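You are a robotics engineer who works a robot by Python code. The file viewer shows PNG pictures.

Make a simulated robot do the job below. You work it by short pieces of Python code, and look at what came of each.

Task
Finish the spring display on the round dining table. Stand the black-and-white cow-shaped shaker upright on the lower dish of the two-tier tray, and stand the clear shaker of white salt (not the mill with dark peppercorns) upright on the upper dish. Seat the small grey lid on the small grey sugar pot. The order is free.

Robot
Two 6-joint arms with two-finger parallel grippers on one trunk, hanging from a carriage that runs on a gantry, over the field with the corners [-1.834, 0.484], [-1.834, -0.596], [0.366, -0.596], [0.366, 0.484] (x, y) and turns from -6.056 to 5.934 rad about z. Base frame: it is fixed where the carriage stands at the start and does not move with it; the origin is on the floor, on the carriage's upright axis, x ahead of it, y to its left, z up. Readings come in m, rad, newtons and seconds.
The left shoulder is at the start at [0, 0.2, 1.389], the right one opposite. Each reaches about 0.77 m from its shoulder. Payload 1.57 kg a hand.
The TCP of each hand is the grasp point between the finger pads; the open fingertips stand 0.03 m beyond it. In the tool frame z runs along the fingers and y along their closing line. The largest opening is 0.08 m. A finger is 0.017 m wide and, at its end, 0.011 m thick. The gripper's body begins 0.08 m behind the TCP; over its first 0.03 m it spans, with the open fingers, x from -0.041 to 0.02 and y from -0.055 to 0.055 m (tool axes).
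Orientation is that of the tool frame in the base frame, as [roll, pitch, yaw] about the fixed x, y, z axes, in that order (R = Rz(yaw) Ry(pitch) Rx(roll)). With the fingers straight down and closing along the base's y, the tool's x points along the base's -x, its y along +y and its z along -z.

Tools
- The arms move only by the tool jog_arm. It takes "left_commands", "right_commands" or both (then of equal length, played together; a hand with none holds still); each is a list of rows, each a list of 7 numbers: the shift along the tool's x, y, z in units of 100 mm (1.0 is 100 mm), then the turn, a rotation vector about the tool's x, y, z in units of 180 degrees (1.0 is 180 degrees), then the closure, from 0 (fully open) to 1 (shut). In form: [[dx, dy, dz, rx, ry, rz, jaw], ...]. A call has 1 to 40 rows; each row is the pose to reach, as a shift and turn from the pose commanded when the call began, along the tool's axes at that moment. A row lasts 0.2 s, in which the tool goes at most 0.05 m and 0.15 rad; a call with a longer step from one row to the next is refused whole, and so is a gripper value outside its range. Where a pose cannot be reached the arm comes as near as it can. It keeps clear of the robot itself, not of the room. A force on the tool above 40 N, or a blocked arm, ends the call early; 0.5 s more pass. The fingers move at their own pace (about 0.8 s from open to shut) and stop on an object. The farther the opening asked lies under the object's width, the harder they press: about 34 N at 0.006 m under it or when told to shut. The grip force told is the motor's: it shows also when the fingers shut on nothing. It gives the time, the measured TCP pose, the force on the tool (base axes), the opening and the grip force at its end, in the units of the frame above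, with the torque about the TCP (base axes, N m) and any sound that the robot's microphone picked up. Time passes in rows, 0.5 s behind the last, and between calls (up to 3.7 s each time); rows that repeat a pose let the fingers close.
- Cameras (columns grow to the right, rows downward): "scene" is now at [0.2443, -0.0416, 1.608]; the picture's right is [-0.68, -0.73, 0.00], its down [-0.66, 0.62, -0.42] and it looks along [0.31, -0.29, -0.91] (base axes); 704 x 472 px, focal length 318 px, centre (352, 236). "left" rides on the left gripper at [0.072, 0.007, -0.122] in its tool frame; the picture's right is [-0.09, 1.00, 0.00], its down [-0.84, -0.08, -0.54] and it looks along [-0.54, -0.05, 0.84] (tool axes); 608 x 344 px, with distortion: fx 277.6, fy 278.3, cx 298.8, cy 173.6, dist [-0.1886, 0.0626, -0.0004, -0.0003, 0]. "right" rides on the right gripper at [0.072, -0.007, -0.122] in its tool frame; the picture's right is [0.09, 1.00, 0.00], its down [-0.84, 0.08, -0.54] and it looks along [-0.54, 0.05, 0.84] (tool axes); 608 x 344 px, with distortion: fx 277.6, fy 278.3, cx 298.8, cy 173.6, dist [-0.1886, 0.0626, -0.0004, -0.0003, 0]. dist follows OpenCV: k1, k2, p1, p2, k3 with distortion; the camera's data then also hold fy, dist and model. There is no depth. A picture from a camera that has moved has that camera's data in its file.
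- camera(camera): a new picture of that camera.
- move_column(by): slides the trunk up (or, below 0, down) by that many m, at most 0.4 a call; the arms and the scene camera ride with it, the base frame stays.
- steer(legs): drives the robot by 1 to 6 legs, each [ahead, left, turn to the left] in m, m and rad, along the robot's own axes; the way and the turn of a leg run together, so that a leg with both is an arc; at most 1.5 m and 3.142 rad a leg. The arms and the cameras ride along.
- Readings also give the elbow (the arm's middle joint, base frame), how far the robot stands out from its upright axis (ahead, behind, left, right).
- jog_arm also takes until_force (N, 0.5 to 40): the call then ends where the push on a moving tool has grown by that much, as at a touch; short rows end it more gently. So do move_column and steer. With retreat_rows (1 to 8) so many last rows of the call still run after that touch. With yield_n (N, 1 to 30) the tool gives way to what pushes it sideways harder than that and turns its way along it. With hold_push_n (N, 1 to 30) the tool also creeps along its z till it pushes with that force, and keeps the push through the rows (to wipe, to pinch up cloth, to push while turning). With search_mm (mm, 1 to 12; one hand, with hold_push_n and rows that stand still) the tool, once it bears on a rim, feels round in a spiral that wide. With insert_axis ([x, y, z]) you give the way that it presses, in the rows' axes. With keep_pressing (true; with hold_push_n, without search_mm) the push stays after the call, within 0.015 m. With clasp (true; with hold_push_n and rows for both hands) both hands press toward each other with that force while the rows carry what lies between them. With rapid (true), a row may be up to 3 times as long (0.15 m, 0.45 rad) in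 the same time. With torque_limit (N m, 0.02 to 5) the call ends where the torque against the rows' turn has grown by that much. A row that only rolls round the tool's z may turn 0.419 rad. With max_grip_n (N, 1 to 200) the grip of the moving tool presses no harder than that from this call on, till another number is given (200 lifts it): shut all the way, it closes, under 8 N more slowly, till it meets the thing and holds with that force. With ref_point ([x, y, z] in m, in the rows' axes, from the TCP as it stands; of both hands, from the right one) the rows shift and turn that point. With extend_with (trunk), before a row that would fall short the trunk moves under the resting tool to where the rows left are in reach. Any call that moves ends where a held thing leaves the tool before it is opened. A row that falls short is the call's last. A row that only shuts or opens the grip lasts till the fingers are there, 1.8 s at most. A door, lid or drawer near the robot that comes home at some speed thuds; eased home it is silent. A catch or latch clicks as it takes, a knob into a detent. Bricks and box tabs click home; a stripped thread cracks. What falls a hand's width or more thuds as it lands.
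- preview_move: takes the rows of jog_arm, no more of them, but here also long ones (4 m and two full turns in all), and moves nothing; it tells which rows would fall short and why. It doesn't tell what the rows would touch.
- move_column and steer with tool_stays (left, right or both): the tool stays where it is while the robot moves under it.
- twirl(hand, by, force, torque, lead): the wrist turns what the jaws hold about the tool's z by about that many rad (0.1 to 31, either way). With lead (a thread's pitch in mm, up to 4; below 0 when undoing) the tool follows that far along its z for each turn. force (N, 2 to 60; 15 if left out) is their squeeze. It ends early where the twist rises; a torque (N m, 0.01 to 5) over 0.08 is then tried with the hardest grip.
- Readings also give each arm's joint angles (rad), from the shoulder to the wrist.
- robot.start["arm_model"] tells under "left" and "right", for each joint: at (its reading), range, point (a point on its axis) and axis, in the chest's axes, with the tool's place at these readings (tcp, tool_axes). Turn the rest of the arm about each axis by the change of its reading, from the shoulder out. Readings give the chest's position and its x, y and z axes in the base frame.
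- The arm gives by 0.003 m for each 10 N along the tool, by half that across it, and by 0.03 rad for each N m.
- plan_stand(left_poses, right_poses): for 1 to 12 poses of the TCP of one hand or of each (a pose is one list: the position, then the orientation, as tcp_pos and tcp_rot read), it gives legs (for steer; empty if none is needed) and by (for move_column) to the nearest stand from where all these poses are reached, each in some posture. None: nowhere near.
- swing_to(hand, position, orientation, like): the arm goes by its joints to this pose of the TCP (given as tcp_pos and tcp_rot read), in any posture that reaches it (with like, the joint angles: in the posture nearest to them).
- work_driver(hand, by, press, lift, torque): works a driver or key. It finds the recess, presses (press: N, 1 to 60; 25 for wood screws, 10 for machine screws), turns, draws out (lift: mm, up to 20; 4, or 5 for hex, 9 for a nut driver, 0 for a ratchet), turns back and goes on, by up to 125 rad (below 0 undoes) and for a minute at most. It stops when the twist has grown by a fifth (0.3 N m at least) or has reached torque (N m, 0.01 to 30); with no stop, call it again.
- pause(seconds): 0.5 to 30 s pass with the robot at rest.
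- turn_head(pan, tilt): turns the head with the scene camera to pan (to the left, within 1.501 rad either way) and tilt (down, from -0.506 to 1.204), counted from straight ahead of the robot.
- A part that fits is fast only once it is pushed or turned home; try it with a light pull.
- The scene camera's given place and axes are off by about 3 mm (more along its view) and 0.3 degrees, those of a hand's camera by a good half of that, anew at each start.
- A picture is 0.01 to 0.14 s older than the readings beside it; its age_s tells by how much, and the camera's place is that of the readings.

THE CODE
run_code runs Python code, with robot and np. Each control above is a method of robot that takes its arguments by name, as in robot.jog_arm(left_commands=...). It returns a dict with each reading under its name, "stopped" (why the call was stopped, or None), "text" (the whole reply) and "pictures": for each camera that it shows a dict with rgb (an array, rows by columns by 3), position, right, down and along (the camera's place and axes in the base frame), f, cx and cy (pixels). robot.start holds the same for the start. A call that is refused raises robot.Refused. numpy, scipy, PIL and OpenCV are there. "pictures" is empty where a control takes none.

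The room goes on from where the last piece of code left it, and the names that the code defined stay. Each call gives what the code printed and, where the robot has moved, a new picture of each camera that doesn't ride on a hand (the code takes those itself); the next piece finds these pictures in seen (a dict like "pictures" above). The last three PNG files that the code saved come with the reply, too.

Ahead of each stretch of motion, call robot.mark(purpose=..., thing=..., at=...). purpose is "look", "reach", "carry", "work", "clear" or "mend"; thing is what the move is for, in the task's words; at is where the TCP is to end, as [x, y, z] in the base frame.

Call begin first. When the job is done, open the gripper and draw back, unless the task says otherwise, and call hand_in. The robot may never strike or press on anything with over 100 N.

Request:
begin()

```text
The code runs in /workdir/runs/start0.
time: 0.0
left_tcp_pos: [0.5201, 0.2003, 1.0399]
left_tcp_rot: [3.142, 1.004, 3.141]
left_ft_force: [0.5, 0.3, 0.0]
left_moment: [0.0, 0.03, 0.0]
left_opening: 0.0801
left_grasp_force: 0.0
left_joint angles: [0.0, 0.225, 0.0, 1.74, 0.0, -0.96, 0.0]
left_elbow: [0.0995, 0.2, 1.0974]
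right_tcp_pos: [0.5199, -0.2002, 1.0399]
right_tcp_rot: [3.141, 1.006, 3.142]
right_ft_force: [0.1, -0.2, -0.8]
right_moment: [-0.02, -0.03, -0.01]
right_opening: 0.0799
right_grasp_force: 0.2
right_joint angles: [0.0, 0.225, 0.0, 1.742, 0.0, -0.96, 0.0]
right_elbow: [0.1033, -0.1975, 1.1024]
trunk travel left (down, up): [-0.548, 0.088]
robot x, y, heading: [0.0001, 0.0009, -0.006]
stands out: [0.55, 0.094, 0.263, 0.263]
chest position: [-0.0002, 0.0001, 1.3898]
chest axes: [[1.0, 0.0, 0.0], [0.0, 1.0, 0.0], [0.0, 0.0, 1.0]]
head pan, tilt: [-0.754, 1.133]
at 0 s; pictures: scene
```

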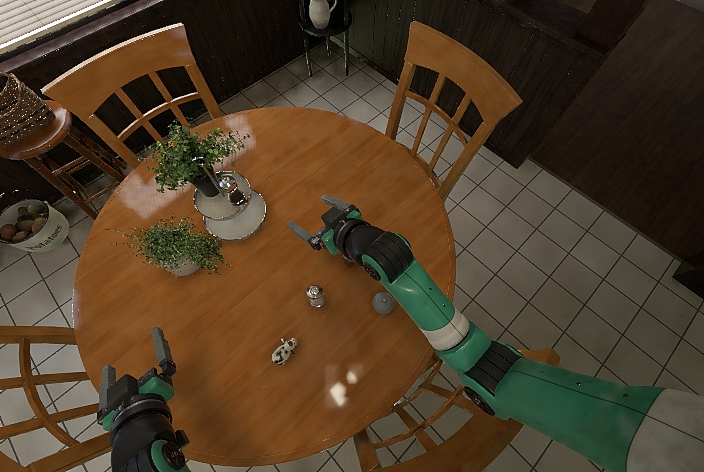

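```python
from PIL import Image
import cv2, json
print({k:(v if k not in('pictures','text') else None) for k,v in robot.start.items()})
P={}
for c in ['scene','left','right']:
    r=robot.camera(camera=c)
    P[c]=r['pictures'][c]
    print(c,{k:v for k,v in P[c].items() if k!='rgb'})
def save(img,name,box=None,s=1):
    im=Image.fromarray(img)
    if box: im=im.crop(box)
    if s!=1: im=im.resize((int(im.width*s),int(im.height*s)),Image.LANCZOS)
    im.save(name)
save(P['scene']['rgb'],'a.png',(130,110,450,400),4)
save(P['left']['rgb'],'b.png',None,2)
save(P['right']['rgb'],'c.png',None,2)
```

```text
{'stopped': None, 'text': None, 'time': 0.0, 'left_tcp_pos': [0.5201, 0.2003, 1.0399], 'left_tcp_rot': [3.142, 1.004, 3.141], 'left_ft_force': [0.5, 0.3, 0.0], 'left_moment': [0.0, 0.03, 0.0], 'left_opening': 0.0801, 'left_grasp_force': 0.0, 'left_joint angles': [0.0, 0.225, 0.0, 1.74, 0.0, -0.96, 0.0], 'left_elbow': [0.0995, 0.2, 1.0974], 'right_tcp_pos': [0.5199, -0.2002, 1.0399], 'right_tcp_rot': [3.141, 1.006, 3.142], 'right_ft_force': [0.1, -0.2, -0.8], 'right_moment': [-0.02, -0.03, -0.01], 'right_opening': 0.0799, 'right_grasp_force': 0.2, 'right_joint angles': [0.0, 0.225, 0.0, 1.742, 0.0, -0.96, 0.0], 'right_elbow': [0.1033, -0.1975, 1.1024], 'trunk travel left (down, up)': [-0.548, 0.088], 'robot x, y, heading': [0.0001, 0.0009, -0.006], 'stands out': [0.55, 0.094, 0.263, 0.263], 'chest position': [-0.0002, 0.0001, 1.3898], 'chest axes': [[1.0, 0.0, 0.0], [0.0, 1.0, 0.0], [0.0, 0.0, 1.0]], 'head pan, tilt': [-0.754, 1.133], 'pictures': None, 'arm_model': {'left': {'at': [0.0, 0.22462, 0.0, 1.73957, 0.0, -0.95993, -0.00017], 'range': [[-1.8675, 1.8675], [-1.15192, 2.16421], [0.0, 0.0], [0.03491, 2.56563], [-2.86234, 2.86234], [-0.95993, 2.00713], [-3.00197, 3.00197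]], 'point': [[0.0, 0.1996, 0.0952], [0.0, 0.1996, 0.0], [0.0202, 0.1996, -0.0886], [0.1001, 0.1996, -0.2878], [0.1824, 0.1996, -0.2898], [0.33, 0.1996, -0.2285], [0.3891, 0.1996, -0.2661]], 'axis': [[0.0, 0.0, 1.0], [0.0, -1.0, 0.0], [0.0, 0.0, 0.0], [0.0, -1.0, 0.0], [-0.9236, 0.0, -0.3834], [0.0, -1.0, 0.0], [-0.8438, 0.0, 0.5366]], 'slides': [False, False, False, False, False, False, False], 'tcp': [0.5199, 0.1996, -0.3493], 'tool_axes': [[-0.5366, 0.0001, -0.8438], [0.0, 1.0, 0.0001], [0.8438, 0.0, -0.5366]]}, 'right': {'at': [0.0, 0.22445, 0.0, 1.74131, -0.00017, -0.95993, 0.00017], 'range': [[-1.8675, 1.8675], [-1.15192, 2.16421], [0.0, 0.0], [0.03491, 2.56563], [-2.86234, 2.86234], [-0.95993, 2.00713], [-3.00197, 3.00197]], 'point': [[0.0, -0.1996, 0.0952], [0.0, -0.1996, 0.0], [0.0202, -0.1996, -0.0886], [0.1, -0.1996, -0.2878], [0.1823, -0.1996, -0.2897], [0.3299, -0.1996, -0.2282], [0.389, -0.1996, -0.2657]], 'axis': [[0.0, 0.0, -1.0], [0.0, -1.0, 0.0], [0.0, 0.0, 0.0], [0.0, -1.0, 0.0], [0.923, 0.0, 0.3848], [-0.0001, -1.0, 0.0002], [0.8446, -0.0001, -0.5354]], 'slides': [False, False, False, False, False, False, False], 'tcp': [0.5199, -0.1996, -0.3487], 'tool_axes': [[-0.5354, 0.0001, -0.8446], [0.0002, 1.0, 0.0], [0.8446, -0.0001, -0.5354]]}}}
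scene {'position': array([ 0.2443, -0.0416,  1.608 ]), 'right': array([-0.6849, -0.7287,  0.    ]), 'down': array([-0.66  ,  0.6203, -0.4238]), 'along': array([ 0.3088, -0.2902, -0.9058]), 'f': 318.2, 'cx': 352.0, 'cy': 236.0, 'age_s': 0.051}
left {'position': array([0.3782, 0.2042, 1.0435]), 'right': array([0.0494, 0.9956, 0.0793]), 'down': array([-0.0082, -0.079 ,  0.9969]), 'along': array([ 0.9987, -0.0499,  0.0042]), 'f': 277.6, 'cx': 298.8, 'cy': 173.6, 'fy': 278.3, 'dist': array([-0.1886,  0.0626, -0.0004, -0.0003,  0.    ]), 'model': 'radial', 'age_s': 0.042}
right {'position': array([ 0.3782, -0.2065,  1.0425]), 'right': array([-0.0488,  0.9957, -0.0788]), 'down': array([-0.0104,  0.0783,  0.9969]), 'along': array([0.9987, 0.0495, 0.0066]), 'f': 277.6, 'cx': 298.8, 'cy': 173.6, 'fy': 278.3, 'dist': array([-0.1886,  0.0626, -0.0004, -0.0003,  0.    ]), 'model': 'radial', 'age_s': 0.04}
at 0 s; pictures: a.png, b.png, c.png
```

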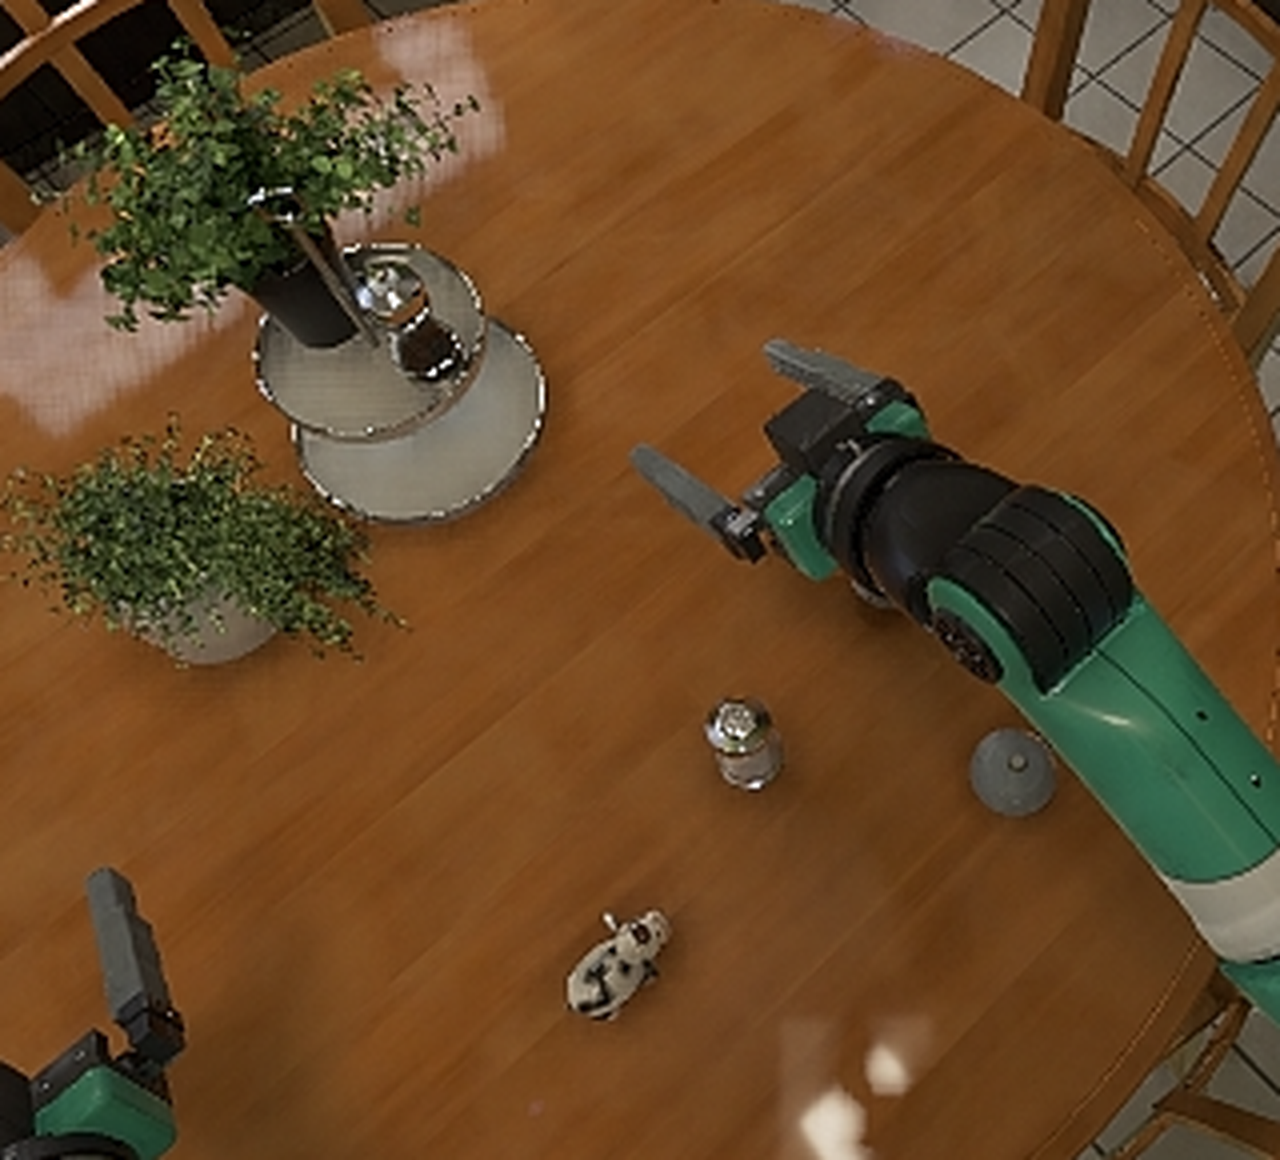

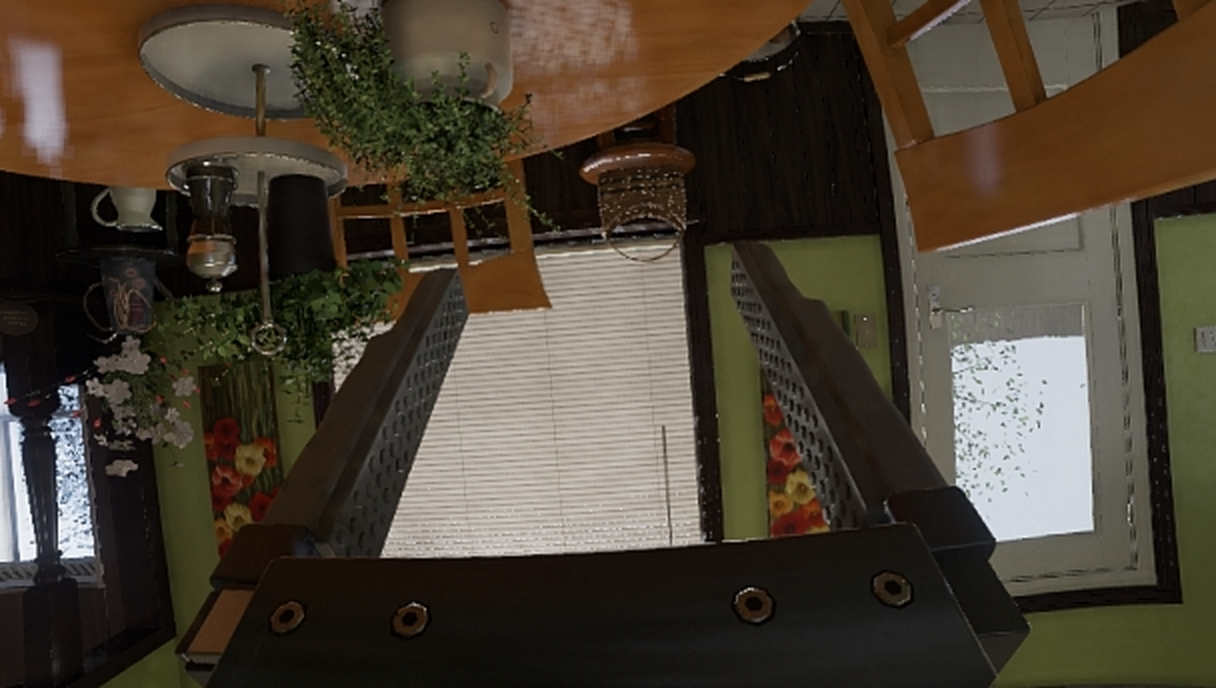

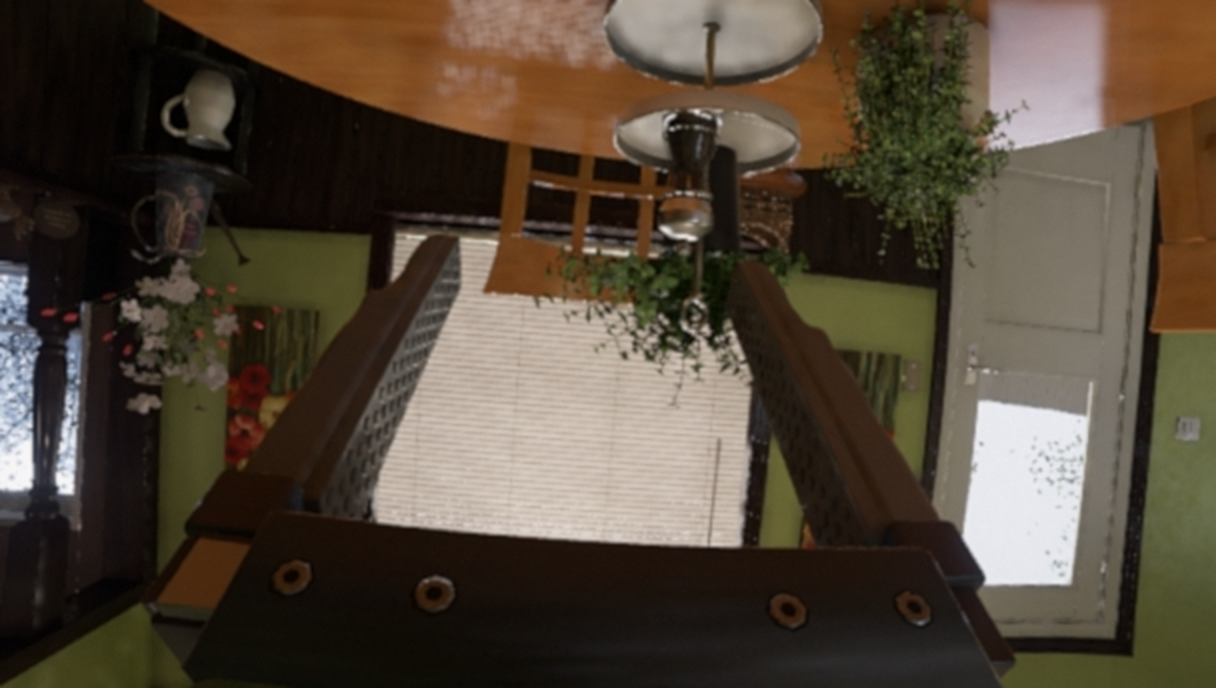

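```python
from scipy.spatial.transform import Rotation as Rot
def ray(p,u,v):
    if 'dist' in p:
        K=np.array([[p['f'],0,p['cx']],[0,p['fy'],p['cy']],[0,0,1]])
        x,y=cv2.undistortPointsIter(np.array([[[u,v]]],float),K,np.array(p['dist'],float),None,None,(cv2.TERM_CRITERIA_COUNT|cv2.TERM_CRITERIA_EPS,100,1e-9))[0,0]
    else:
        x=(u-p['cx'])/p['f']; y=(v-p['cy'])/p['f']
    d=np.array(p['along'])+x*np.array(p['right'])+y*np.array(p['down'])
    return np.array(p['position'],float),d/np.linalg.norm(d)
def onz(p,u,v,z):
    o,d=ray(p,u,v); return o+d*(z-o[2])/d[2]
def tri(*obs):
    A=np.zeros((3,3));b=np.zeros(3);rs=[]
    for p,u,v in obs:
        o,d=ray(p,u,v);M=np.eye(3)-np.outer(d,d);A+=M;b+=M@o;rs.append((o,M))
    X=np.linalg.solve(A,b)
    return X.round(4),[round(float(np.linalg.norm(M@(X-o))),4) for o,M in rs]
def proj(p,X):
    X=np.atleast_2d(X)-p['position']
    z=X@p['along'];x=X@p['right']/z;y=X@p['down']/z
    if 'dist' in p:
        k1,k2,p1,p2,k3=p['dist'];r2=x*x+y*y;f=1+k1*r2+k2*r2**2
        xd=x*f+2*p1*x*y+p2*(r2+2*x*x);yd=y*f+p1*(r2+2*y*y)+2*p2*x*y
        return np.c_[p['f']*xd+p['cx'],p['fy']*yd+p['cy']]
    return np.c_[p['f']*x+p['cx'],p['f']*y+p['cy']]
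S,L,R=P['scene'],P['left'],P['right']
print('post base',tri((L,130,34),(R,356,13.5)))
print('ring',tri((L,134,169),(R,348.5,158),(S,130+272/4,110+203/4)))
print('mill top',tri((L,107,143),(S,130+385/4,110+277/4)))
save(L['rgb'][::-1,::-1],'a.png',(608-290,344-210,608-40,344),5)
save(R['rgb'][::-1,::-1],'b.png',(608-530,344-210,608-260,344),5)
save(S['rgb'],'c.png',(170,140,290,260),9)
```

```text
post base (array([ 0.8204, -0.108 ,  0.7645]), [0.0006, 0.0006])
ring (array([ 0.8256, -0.1058,  1.0151]), [0.004, 0.0016, 0.0042])
mill top (array([ 0.7803, -0.1283,  0.9699]), [0.0001, 0.0001])
at 0 s; pictures: a.png, b.png, c.png
```

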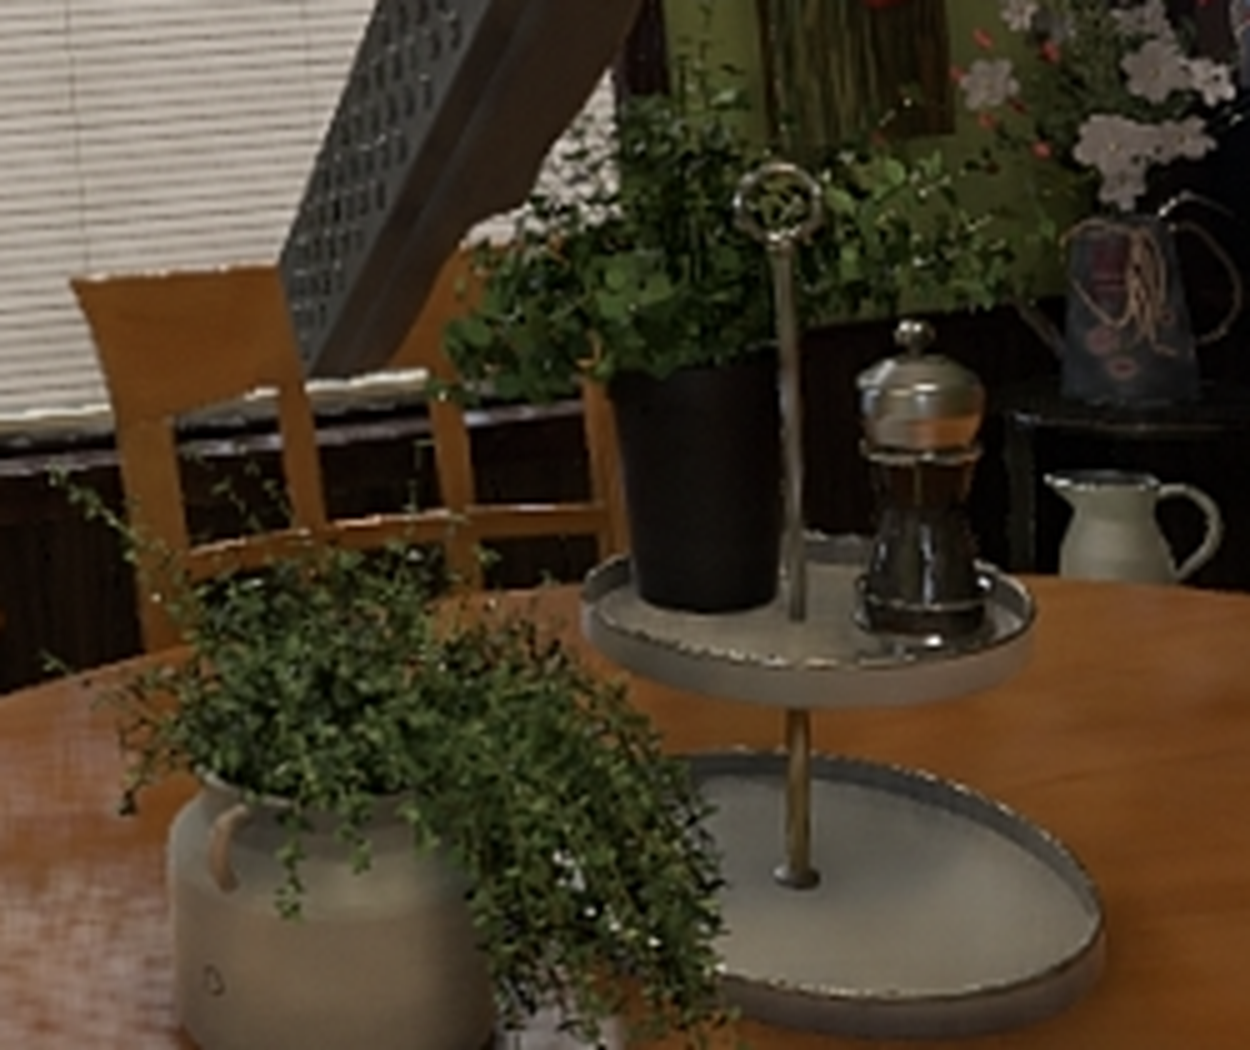

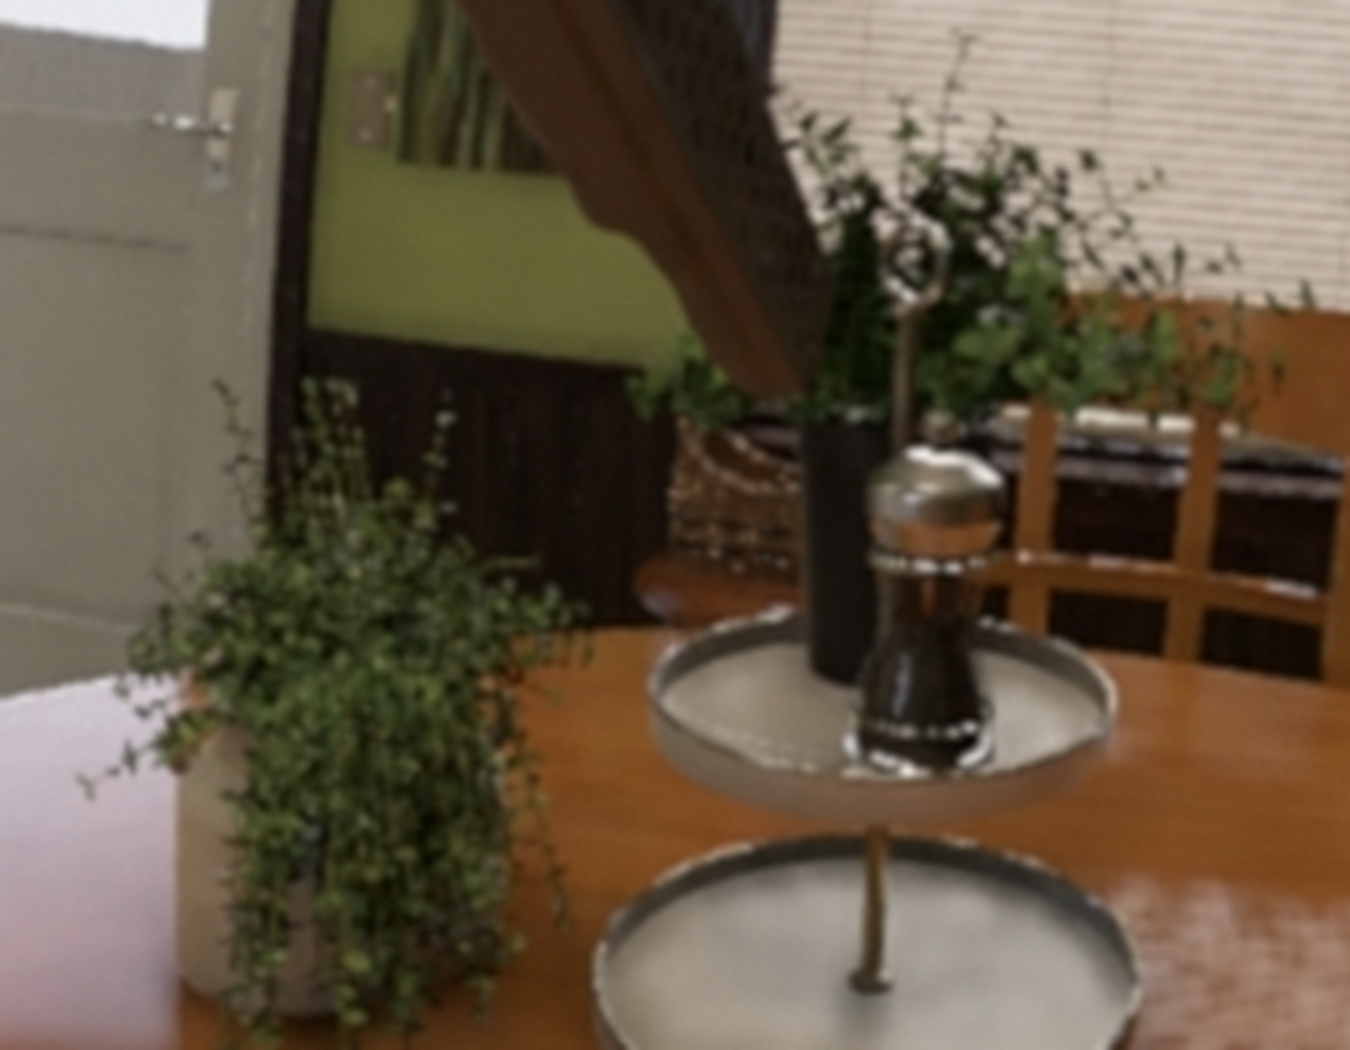

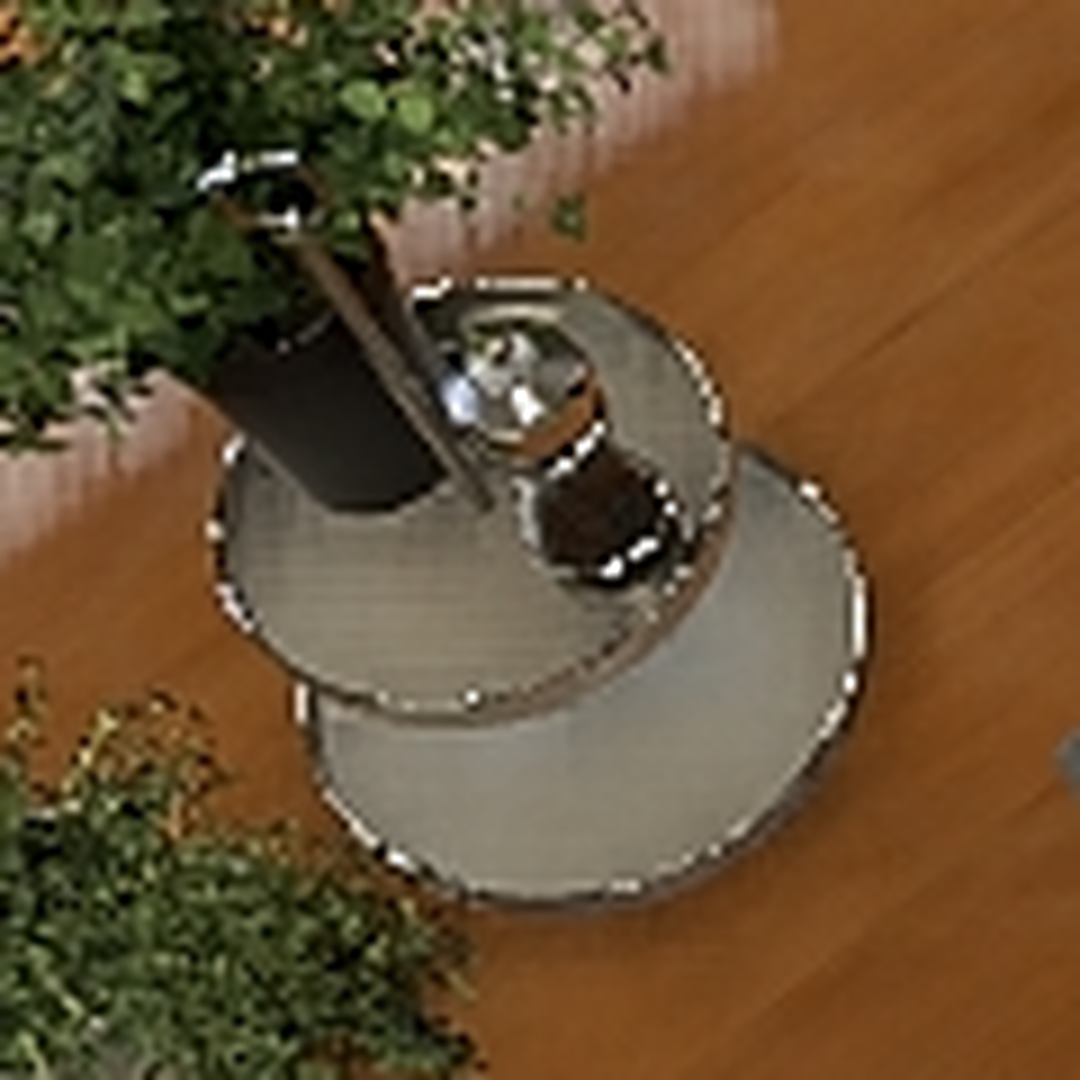

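```python
from scipy.optimize import least_squares
fl=lambda pts,ox,oy,s:[(608-ox-x/s,344-oy-y/s) for x,y in pts]
cr=lambda pts,ox,oy,s:[(ox+x/s,oy+y/s) for x,y in pts]
def fitcircle(obs,x0,zfix=None):
    th=np.linspace(0,2*np.pi,1440)
    def res(q):
        z=q[2] if zfix is None else zfix
        C=np.c_[q[0]+q[3]*np.cos(th),q[1]+q[3]*np.sin(th),np.full_like(th,z)]
        out=[]
        for p,pts in obs:
            uv=proj(p,C)
            for pt in pts:
                d=np.linalg.norm(uv-pt,axis=1);i=min(np.argmin(d),len(th)-2)
                t=uv[i+1]-uv[i];t/=np.linalg.norm(t)
                w=np.array(pt)-uv[i]
                out.append(t[0]*w[1]-t[1]*w[0])
        return np.array(out)
    s=least_squares(res,x0,diff_step=1e-4,x_scale=0.01)
    return s.x.round(4),np.sqrt(np.mean(s.fun**2)).round(2)
up=[(L,fl([(583,600),(600,572),(830,537),(1000,575),(1035,612),(1000,643),(900,664),(800,665),(700,652),(620,628)],318,134,5)),
(R,fl([(648,690),(700,632),(780,610),(1000,625),(1080,660),(1115,710),(1080,745),(1000,771),(880,781),(760,765),(680,732)],78,134,5)),
(S,cr([(215,530),(235,610),(330,690),(470,712),(600,665),(690,580),(730,470),(690,360),(580,288),(480,285)],170,140,9))]
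lo=[(L,fl([(700,755),(800,752),(930,776),(1050,838),(1103,920),(1060,972),(900,997),(730,972)],318,134,5)),
(R,fl([(595,975),(650,895),(760,848),(900,835),(1020,860),(1110,920),(1140,985),(1115,1040)],78,134,5)),
(S,cr([(300,710),(340,810),(400,862),(520,897),(630,887),(740,832),(830,720),(860,610),(810,490)],170,140,9))]
print('upper',fitcircle(up,[.82,-.108,.88,.08]))
print('lower',fitcircle(lo,[.82,-.108,.78,.1]))
print('upper post base',tri((L,*fl([(797,620)],318,134,5)[0]),(S,*cr([(488,508)],170,140,9)[0])))
print('lower post base',tri((L,*fl([(797,880)],318,134,5)[0]),(R,*fl([(871,982)],78,134,5)[0])))
for z in (.75,.76):
  print('cow',onz(S,283,352,z+.02),'salt',onz(S,317.5,301,z),'lid',onz(S,383,303,z),'pot?',onz(S,350,255,z+.02))
  print('table',fitcircle([(S,[(75,300),(95,220),(290,108),(400,146),(455,260),(440,350),(360,433),(250,465)])],[.6,-.1,z,.5],z))
  print('pot plant', onz(S,185,266,z))
save(S['rgb'],'a.png',(255,240,405,380),8)
```

```text
upper (array([ 0.8226, -0.1077,  0.8738,  0.0765]), np.float64(0.78))
lower (array([ 0.8227, -0.1086,  0.7742,  0.0915]), np.float64(0.91))
upper post base (array([ 0.8231, -0.1074,  0.8649]), [0.0013, 0.0013])
lower post base (array([ 0.8221, -0.1079,  0.7636]), [0.0006, 0.0006])
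cow [0.41557848 0.03264935 0.77      ] salt [ 0.45892518 -0.11464228  0.75      ] lid [ 0.33320617 -0.24042664  0.75      ] pot? [ 0.49062759 -0.26532444  0.77      ]
table (array([ 0.6842, -0.1274,  0.75  ,  0.5438]), np.float64(1.6))
pot plant [0.79409611 0.0951381  0.75      ]
cow [0.41353458 0.03176332 0.78      ] salt [ 0.45642372 -0.11379097  0.76      ] lid [ 0.33216997 -0.23810932  0.76      ] pot? [ 0.48768812 -0.2626547   0.78      ]
table (array([ 0.6791, -0.1264,  1.8509,  0.5375]), np.float64(1.6))
pot plant [0.78768823 0.09354441 0.76      ]
at 0 s; pictures: a.png
```

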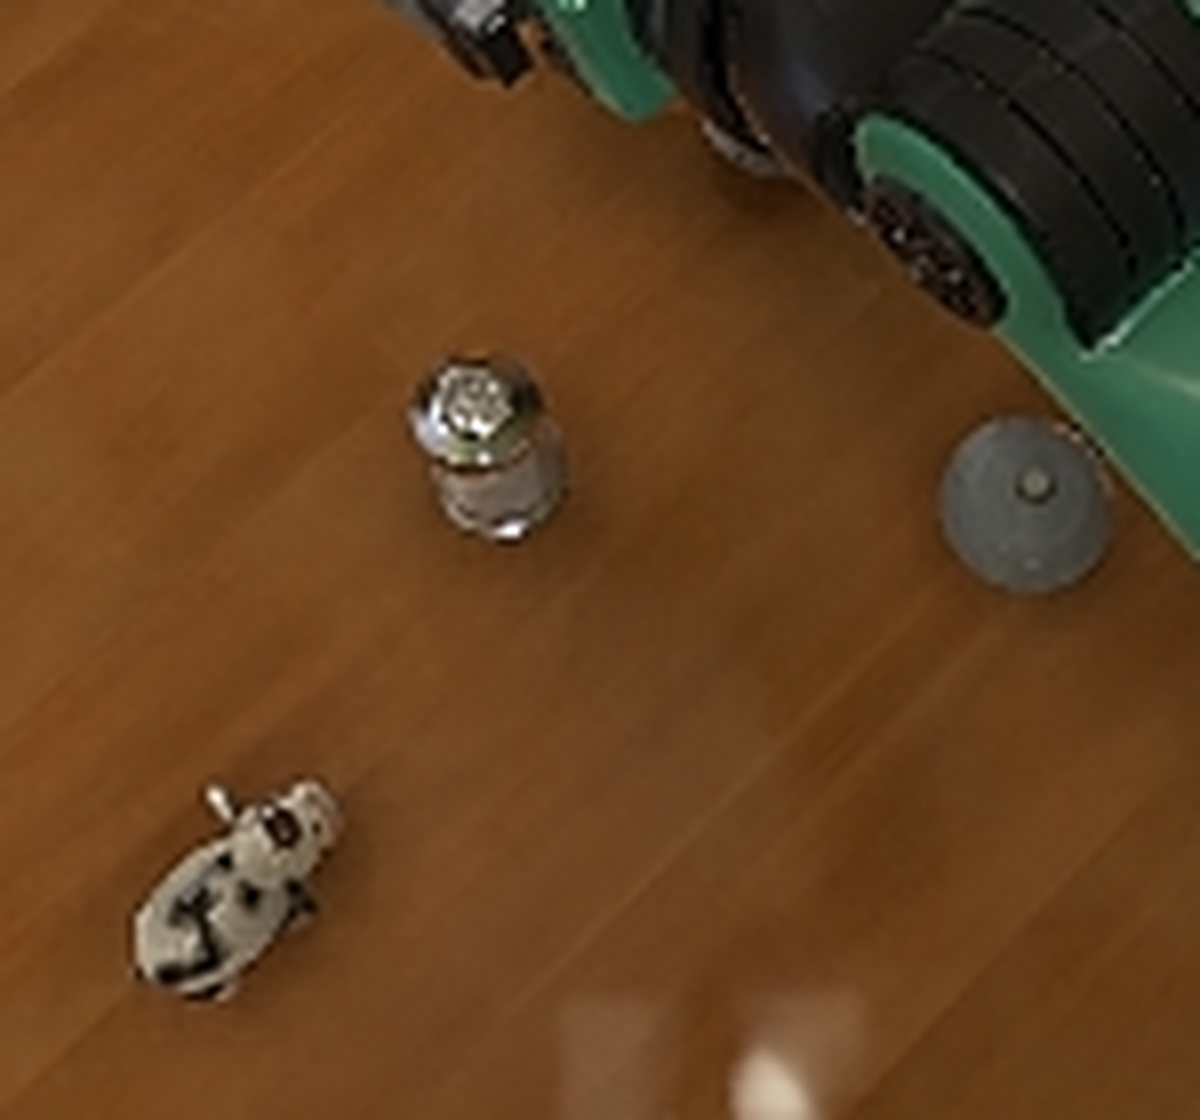

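```python
print('far chair corners',tri((L,275.5,153.5),(S,41,90)),tri((R,243,146),(S,184,23)))
print('left chair corner',ray(L,460,125))
for z in (.93,.97):
    print(z,'near chair',onz(S,556,350,z),onz(S,520,430,z),onz(S,485,468,z),'left chair',onz(S,75,330,z),onz(S,0,327,z))
print('black pot base edge',[onz(S,*q,.864).round(3) for q in cr([(320,497),(375,512),(440,485)],170,140,9)],[onz(L,*q,.864).round(3) for q in fl([(637,592),(710,612),(778,595)],318,134,5)])
print('mill base',onz(S,*cr([(605,530)],170,140,9)[0],.866))
print('white pot foliage',[onz(S,*q,z).round(3) for q,z in [((230,265),.78),((218,272),.78),((220,243),.85),((190,220),.9),((172,215),.95),((110,230),.95),((150,260),.85)]])
AM=robot.start['arm_model']
def fk(side,q,chest=np.zeros(3),yaw=0,full=False):
    m=AM[side];Rr=np.eye(3);t=np.zeros(3);pts=[]
    for i in range(7):
        a=np.array(m['axis'][i]);p=np.array(m['point'][i])
        pts.append(Rr@p+t)
        if np.linalg.norm(a)<.5: continue
        Ri=Rot.from_rotvec(a/np.linalg.norm(a)*(q[i]-m['at'][i])).as_matrix()
        t=Rr@(p-Ri@p)+t;Rr=Rr@Ri
    C=Rot.from_euler('z',yaw).as_matrix()
    pos=C@(Rr@np.array(m['tcp'])+t)+chest;Rt=C@Rr@np.array(m['tool_axes']).T
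    if full: return pos,Rt,[C@p+chest for p in pts]
    return pos,Rt
idx=[0,1,3,4,5,6]
def ik(side,pos,Rt,q0,chest,yaw=0):
    rg=np.array(AM[side]['range'])[idx]
    def res(x):
        q=np.zeros(7);q[idx]=x;p,Rr=fk(side,q,chest,yaw)
        return np.r_[p-pos,0.2*Rot.from_matrix(Rr@Rt.T).as_rotvec()]
    s=least_squares(res,np.clip(np.array(q0)[idx],rg[:,0]+1e-4,rg[:,1]-1e-4),bounds=(rg[:,0],rg[:,1]))
    q=np.zeros(7);q[idx]=s.x
    return q,np.linalg.norm(s.fun)
def ori(head,pitch,flip=False):
    h=np.radians(head);p=np.radians(pitch)
    z=np.array([np.cos(h)*np.cos(p),np.sin(h)*np.cos(p),-np.sin(p)]);y=np.array([-np.sin(h),np.cos(h),0])
    if flip:y=-y
    return np.c_[np.cross(y,z),y,z]
np.set_printoptions(precision=4,suppress=True,linewidth=160)
print(fk('left',robot.start['left_joint angles'],np.array([0,0,1.3898])),ori(0,32.5))
save(S['rgb'],'a.png',None,2)
```

```text
far chair corners (array([1.3905, 0.0778, 0.9694]), [0.0041, 0.0041]) (array([ 1.3919, -0.37  ,  0.9656]), [0.0025, 0.0025])
left chair corner (array([0.3782, 0.2042, 1.0435]), array([ 0.86396331,  0.4910416 , -0.11155957]))
0.93 near chair [ 0.00919418 -0.38465516  0.93      ] [-0.02079786 -0.2144207   0.93      ] [-0.0116976  -0.12114196  0.93      ] left chair [0.71123992 0.30522254 0.93      ] [0.8237376  0.41609957 0.93      ]
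0.97 near chair [ 0.02306473 -0.36441592  0.97      ] [-0.00515786 -0.20422479  0.97      ] [ 0.00340551 -0.11644921  0.97      ] left chair [0.68369184 0.28476103 0.97      ] [0.7895525  0.38909664 0.97      ]
black pot base edge [array([ 0.863, -0.072,  0.864]), array([ 0.847, -0.081,  0.864]), array([ 0.842, -0.101,  0.864])] [array([ 0.879, -0.076,  0.864]), array([ 0.845, -0.087,  0.864]), array([ 0.851, -0.12 ,  0.864])]
mill base [ 0.79260768 -0.12798063  0.866     ]
white pot foliage [array([ 0.693, -0.002,  0.78 ]), array([0.698, 0.034, 0.78 ]), array([ 0.723, -0.02 ,  0.85 ]), array([ 0.797, -0.002,  0.9  ]), array([0.799, 0.019, 0.95 ]), array([0.861, 0.143, 0.95 ]), array([0.805, 0.136, 0.85 ])]
(array([0.5201, 0.1996, 1.0409]), array([[-0.536 , -0.0001,  0.8442],
       [-0.0001,  1.    , -0.    ],
       [-0.8442, -0.    , -0.536 ]])) [[-0.5373 -0.      0.8434]
 [ 0.      1.      0.    ]
 [-0.8434  0.     -0.5373]]
at 0 s; pictures: a.png
```

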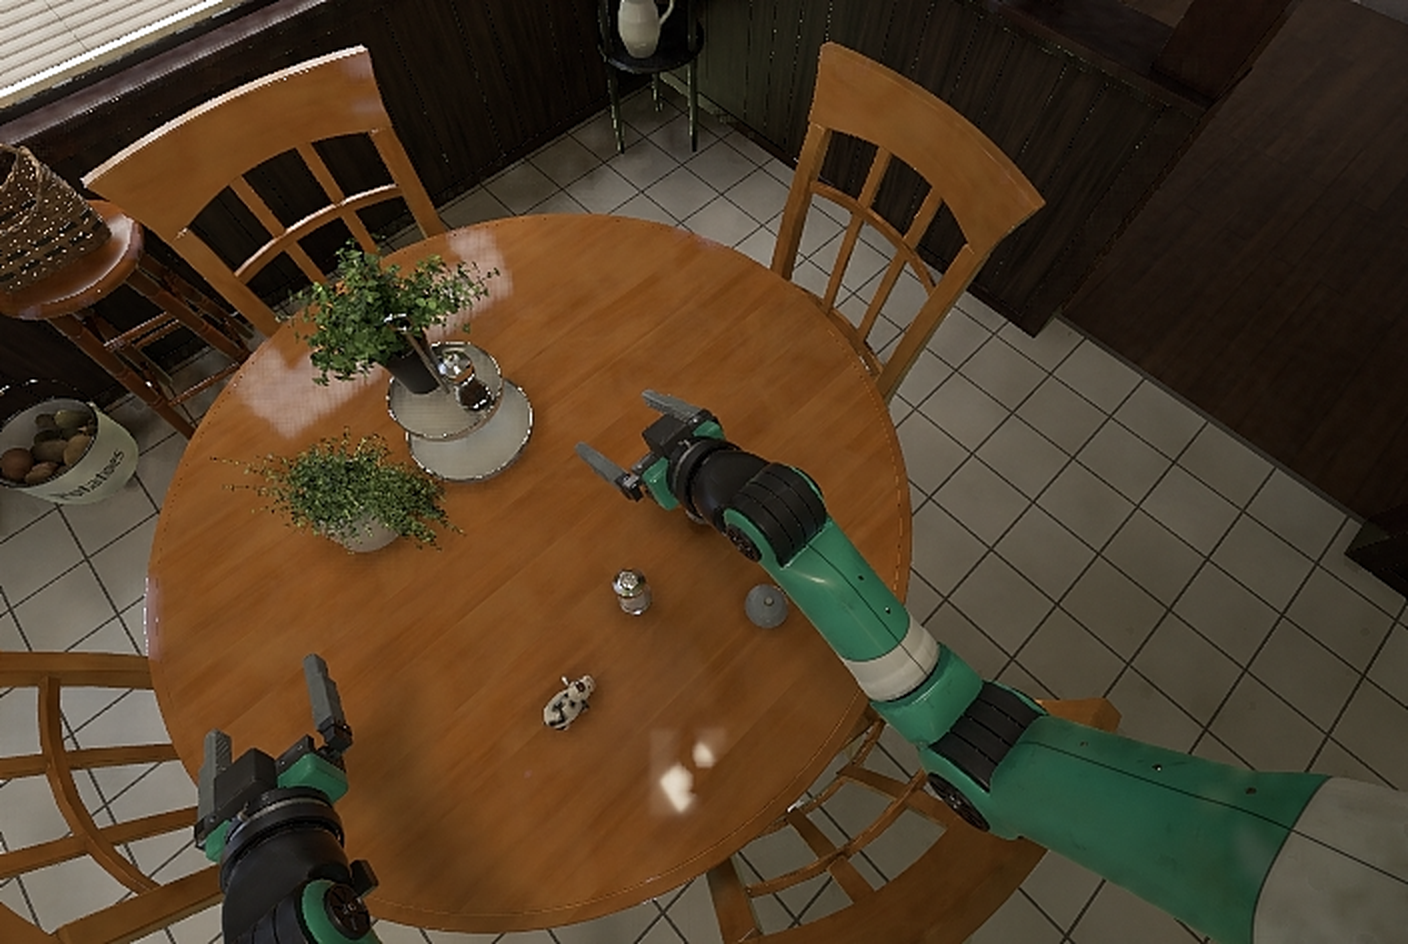

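```python
from scipy.interpolate import CubicSpline, PchipInterpolator
from scipy.spatial.transform import RotationSpline
last=dict(robot.start)
def upd(r,show=True):
    global last
    last.update({k:v for k,v in r.items()})
    if show: print(r['text'])
    return r
def pose(side): return np.array(last[side+'_tcp_pos']),Rot.from_euler('xyz',last[side+'_tcp_rot']).as_matrix()
JAW={'left':0.,'right':0.}
def path(side,wps,v=0.035,w=0.12,n=None,start=None):
    """wps: (pos,R,jaw); smooth eased path"""
    p0,R0=start or pose(side)
    Ps=np.array([p0]+[np.array(x[0],float) for x in wps]);Rs=[R0]+[x[1] for x in wps];Js=[JAW[side]]+[x[2] for x in wps]
    rv=np.array([Rot.from_matrix(R0.T@r).as_rotvec() for r in Rs])
    seg=[max(np.linalg.norm(Ps[i+1]-Ps[i])/v,np.linalg.norm(rv[i+1]-rv[i])/w,1e-3) for i in range(len(wps))]
    s=np.r_[0,np.cumsum(seg)]
    f=PchipInterpolator(s,np.c_[Ps,rv,Js])
    n=n or int(min(40,max(3,np.ceil(s[-1]*1.25)+1)))
    vel=np.minimum(1,np.minimum(np.arange(1,n+1),np.arange(n,0,-1))/max(1.5,n*0.22+.5))
    out=f(np.cumsum(vel)/vel.sum()*s[-1])
    return [(o[:3],R0@Rot.from_rotvec(o[3:6]).as_matrix(),float(np.clip(o[6],0,1))) for o in out]
def rows(side,pp):
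    p0,R0=pose(side)
    return [[*map(float,R0.T@(p-p0)/0.1),*map(float,Rot.from_matrix(R0.T@Rr).as_rotvec()/np.pi),float(j)] for p,Rr,j in pp]
def check(side,pp,q=None,chest=None,yaw=None,every=1):
    q=np.array(last[side+'_joint angles']) if q is None else q
    chest=np.array(last['chest position']) if chest is None else chest
    if yaw is None: a=last['chest axes'][0];yaw=np.arctan2(a[1],a[0])
    for i,(p,Rr,j) in enumerate(pp):
        q,e=ik(side,p,Rr,q,chest,yaw);_,_,pts=fk(side,q,chest,yaw,True)
        if i%every==0 or i==len(pp)-1 or e>1e-3: print(i,p.round(3),'q',q[idx].round(2),'err %.4f'%e,'elbow',pts[3].round(3),'wrist',pts[5].round(3))
    return q
def go(side,pp,**kw):
    r=robot.jog_arm(**{side+'_commands':rows(side,pp)},**kw);JAW[side]=pp[-1][2];upd(r,False)
    o='right' if side=='left' else 'left'
    print('\n'.join(l for l in r['text'].split('\n') if not l.startswith(o) and not l.startswith(('stands','chest axes','head','robot x'))))
    return r
def cam(c): return robot.camera(camera=c)['pictures'][c]
RL=ori(-8,57)
pp=path('right',[((0.305,-0.235,0.875),RL,0.45)])
check('right',pp)
print(robot.preview_move(right_commands=rows('right',pp))['text'])
check('right',[(np.array(p),RL,0) for p in [(0.32,-0.237,0.805),(0.48,-0.27,0.86),(0.48,-0.27,0.91),(0.51,-0.29,0.91)]])
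```

```text
0 [ 0.512 -0.202  1.034] q [ 0.    0.2   1.75  0.   -0.96  0.  ] err 0.0007 elbow [ 0.093 -0.2    1.1  ] wrist [ 0.323 -0.201  1.156]
1 [ 0.496 -0.204  1.021] q [ 0.01  0.15  1.78 -0.   -0.96  0.01] err 0.0030 elbow [ 0.078 -0.2    1.095] wrist [ 0.31  -0.202  1.147]
2 [ 0.472 -0.208  1.003] q [ 0.01  0.08  1.81 -0.01 -0.96  0.02] err 0.0058 elbow [ 0.058 -0.2    1.091] wrist [ 0.291 -0.203  1.134]
3 [ 0.448 -0.212  0.985] q [ 0.02  0.02  1.84 -0.02 -0.96  0.03] err 0.0078 elbow [ 0.038 -0.2    1.088] wrist [ 0.273 -0.205  1.122]
4 [ 0.424 -0.216  0.967] q [ 0.03 -0.05  1.86 -0.02 -0.96  0.04] err 0.0091 elbow [ 0.019 -0.2    1.086] wrist [ 0.255 -0.207  1.11 ]
5 [ 0.401 -0.22   0.948] q [ 0.04 -0.11  1.88 -0.03 -0.96  0.05] err 0.0098 elbow [ 0.001 -0.2    1.085] wrist [ 0.238 -0.209  1.099]
6 [ 0.377 -0.223  0.93 ] q [ 0.05 -0.16  1.88 -0.03 -0.96  0.05] err 0.0099 elbow [-0.016 -0.199  1.086] wrist [ 0.222 -0.211  1.088]
7 [ 0.353 -0.227  0.912] q [ 0.06 -0.21  1.89 -0.03 -0.96  0.05] err 0.0095 elbow [-0.031 -0.198  1.087] wrist [ 0.206 -0.213  1.078]
8 [ 0.329 -0.231  0.894] q [ 0.08 -0.26  1.88 -0.03 -0.96  0.05] err 0.0086 elbow [-0.045 -0.196  1.088] wrist [ 0.191 -0.215  1.067]
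9 [ 0.313 -0.234  0.881] q [ 0.09 -0.28  1.87 -0.03 -0.96  0.05] err 0.0078 elbow [-0.053 -0.195  1.09 ] wrist [ 0.182 -0.217  1.06 ]
10 [ 0.305 -0.235  0.875] q [ 0.1  -0.3   1.87 -0.02 -0.96  0.05] err 0.0073 elbow [-0.057 -0.194  1.09 ] wrist [ 0.177 -0.218  1.056]
right hand would fall short: row 2, 3, 4, 5, 6, 7, 8, 9, 10, 11 (row 2: joint 5 at its end (1 is at the shoulder); short by 0.01 m and 0.035 rad; the last pose is in reach with the trunk moved by 0.05 m; with extend_with the robot looks for a place from which the rows are in reach)
0 [ 0.32  -0.237  0.805] q [ 0.1  -0.17  1.49 -0.03 -0.74  0.05] err 0.0000 elbow [-0.019 -0.198  1.086] wrist [ 0.199 -0.22   0.994]
1 [ 0.48 -0.27  0.86] q [ 0.15  0.35  1.07  0.01 -0.85 -0.01] err 0.0000 elbow [ 0.134 -0.219  1.117] wrist [ 0.359 -0.253  1.049]
2 [ 0.48 -0.27  0.91] q [ 0.15  0.29  1.3   0.01 -0.96 -0.01] err 0.0155 elbow [ 0.118 -0.217  1.109] wrist [ 0.351 -0.252  1.082]
3 [ 0.51 -0.29  0.91] q [ 0.19  0.44  1.11  0.03 -0.96 -0.06] err 0.0055 elbow [ 0.157 -0.229  1.13 ] wrist [ 0.387 -0.273  1.093]
at 0 s; pictures: scene
```

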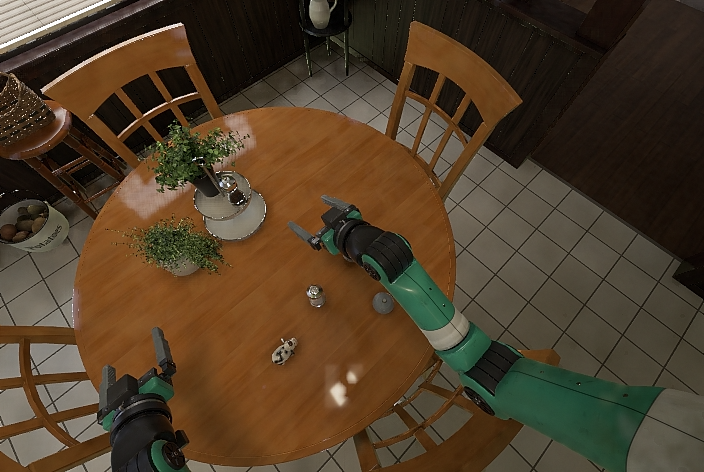

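```python
RL=ori(-8,52)
pp=path('right',[((0.295,-0.233,0.865),RL,0.45)])
pv=robot.preview_move(right_commands=rows('right',pp))['text'];print(pv)
if 'fall short' not in pv:
    robot.mark(purpose='reach',thing='small grey lid',at=[0.295,-0.233,0.865])
    go('right',pp)
    R1=cam('right');S1=cam('scene')
    save(R1['rgb'][::-1,::-1],'a.png',None,2)
    save(S1['rgb'],'b.png',(255,210,415,380),7)
```

```text
every row is in reach
time: 3.0
right_tcp_pos: [0.2952, -0.2303, 0.8652]
right_tcp_rot: [3.139, 0.665, 2.999]
right_ft_force: [0.4, 0.1, 0.2]
right_moment: [0.01, -0.01, 0.0]
right_opening: 0.0448
right_grasp_force: 0.0
right_joint angles: [0.08, -0.356, 0.0, 1.854, -0.047, -0.834, 0.08]
right_elbow: [-0.0738, -0.1963, 1.0922]
right joints allow a turn about the tool's z of: [2.793, -2.967]
trunk travel left (down, up): [-0.548, 0.088]
chest position: [-0.0002, 0.0001, 1.3898]
at 3 s; pictures: scene, a.png, b.png
```

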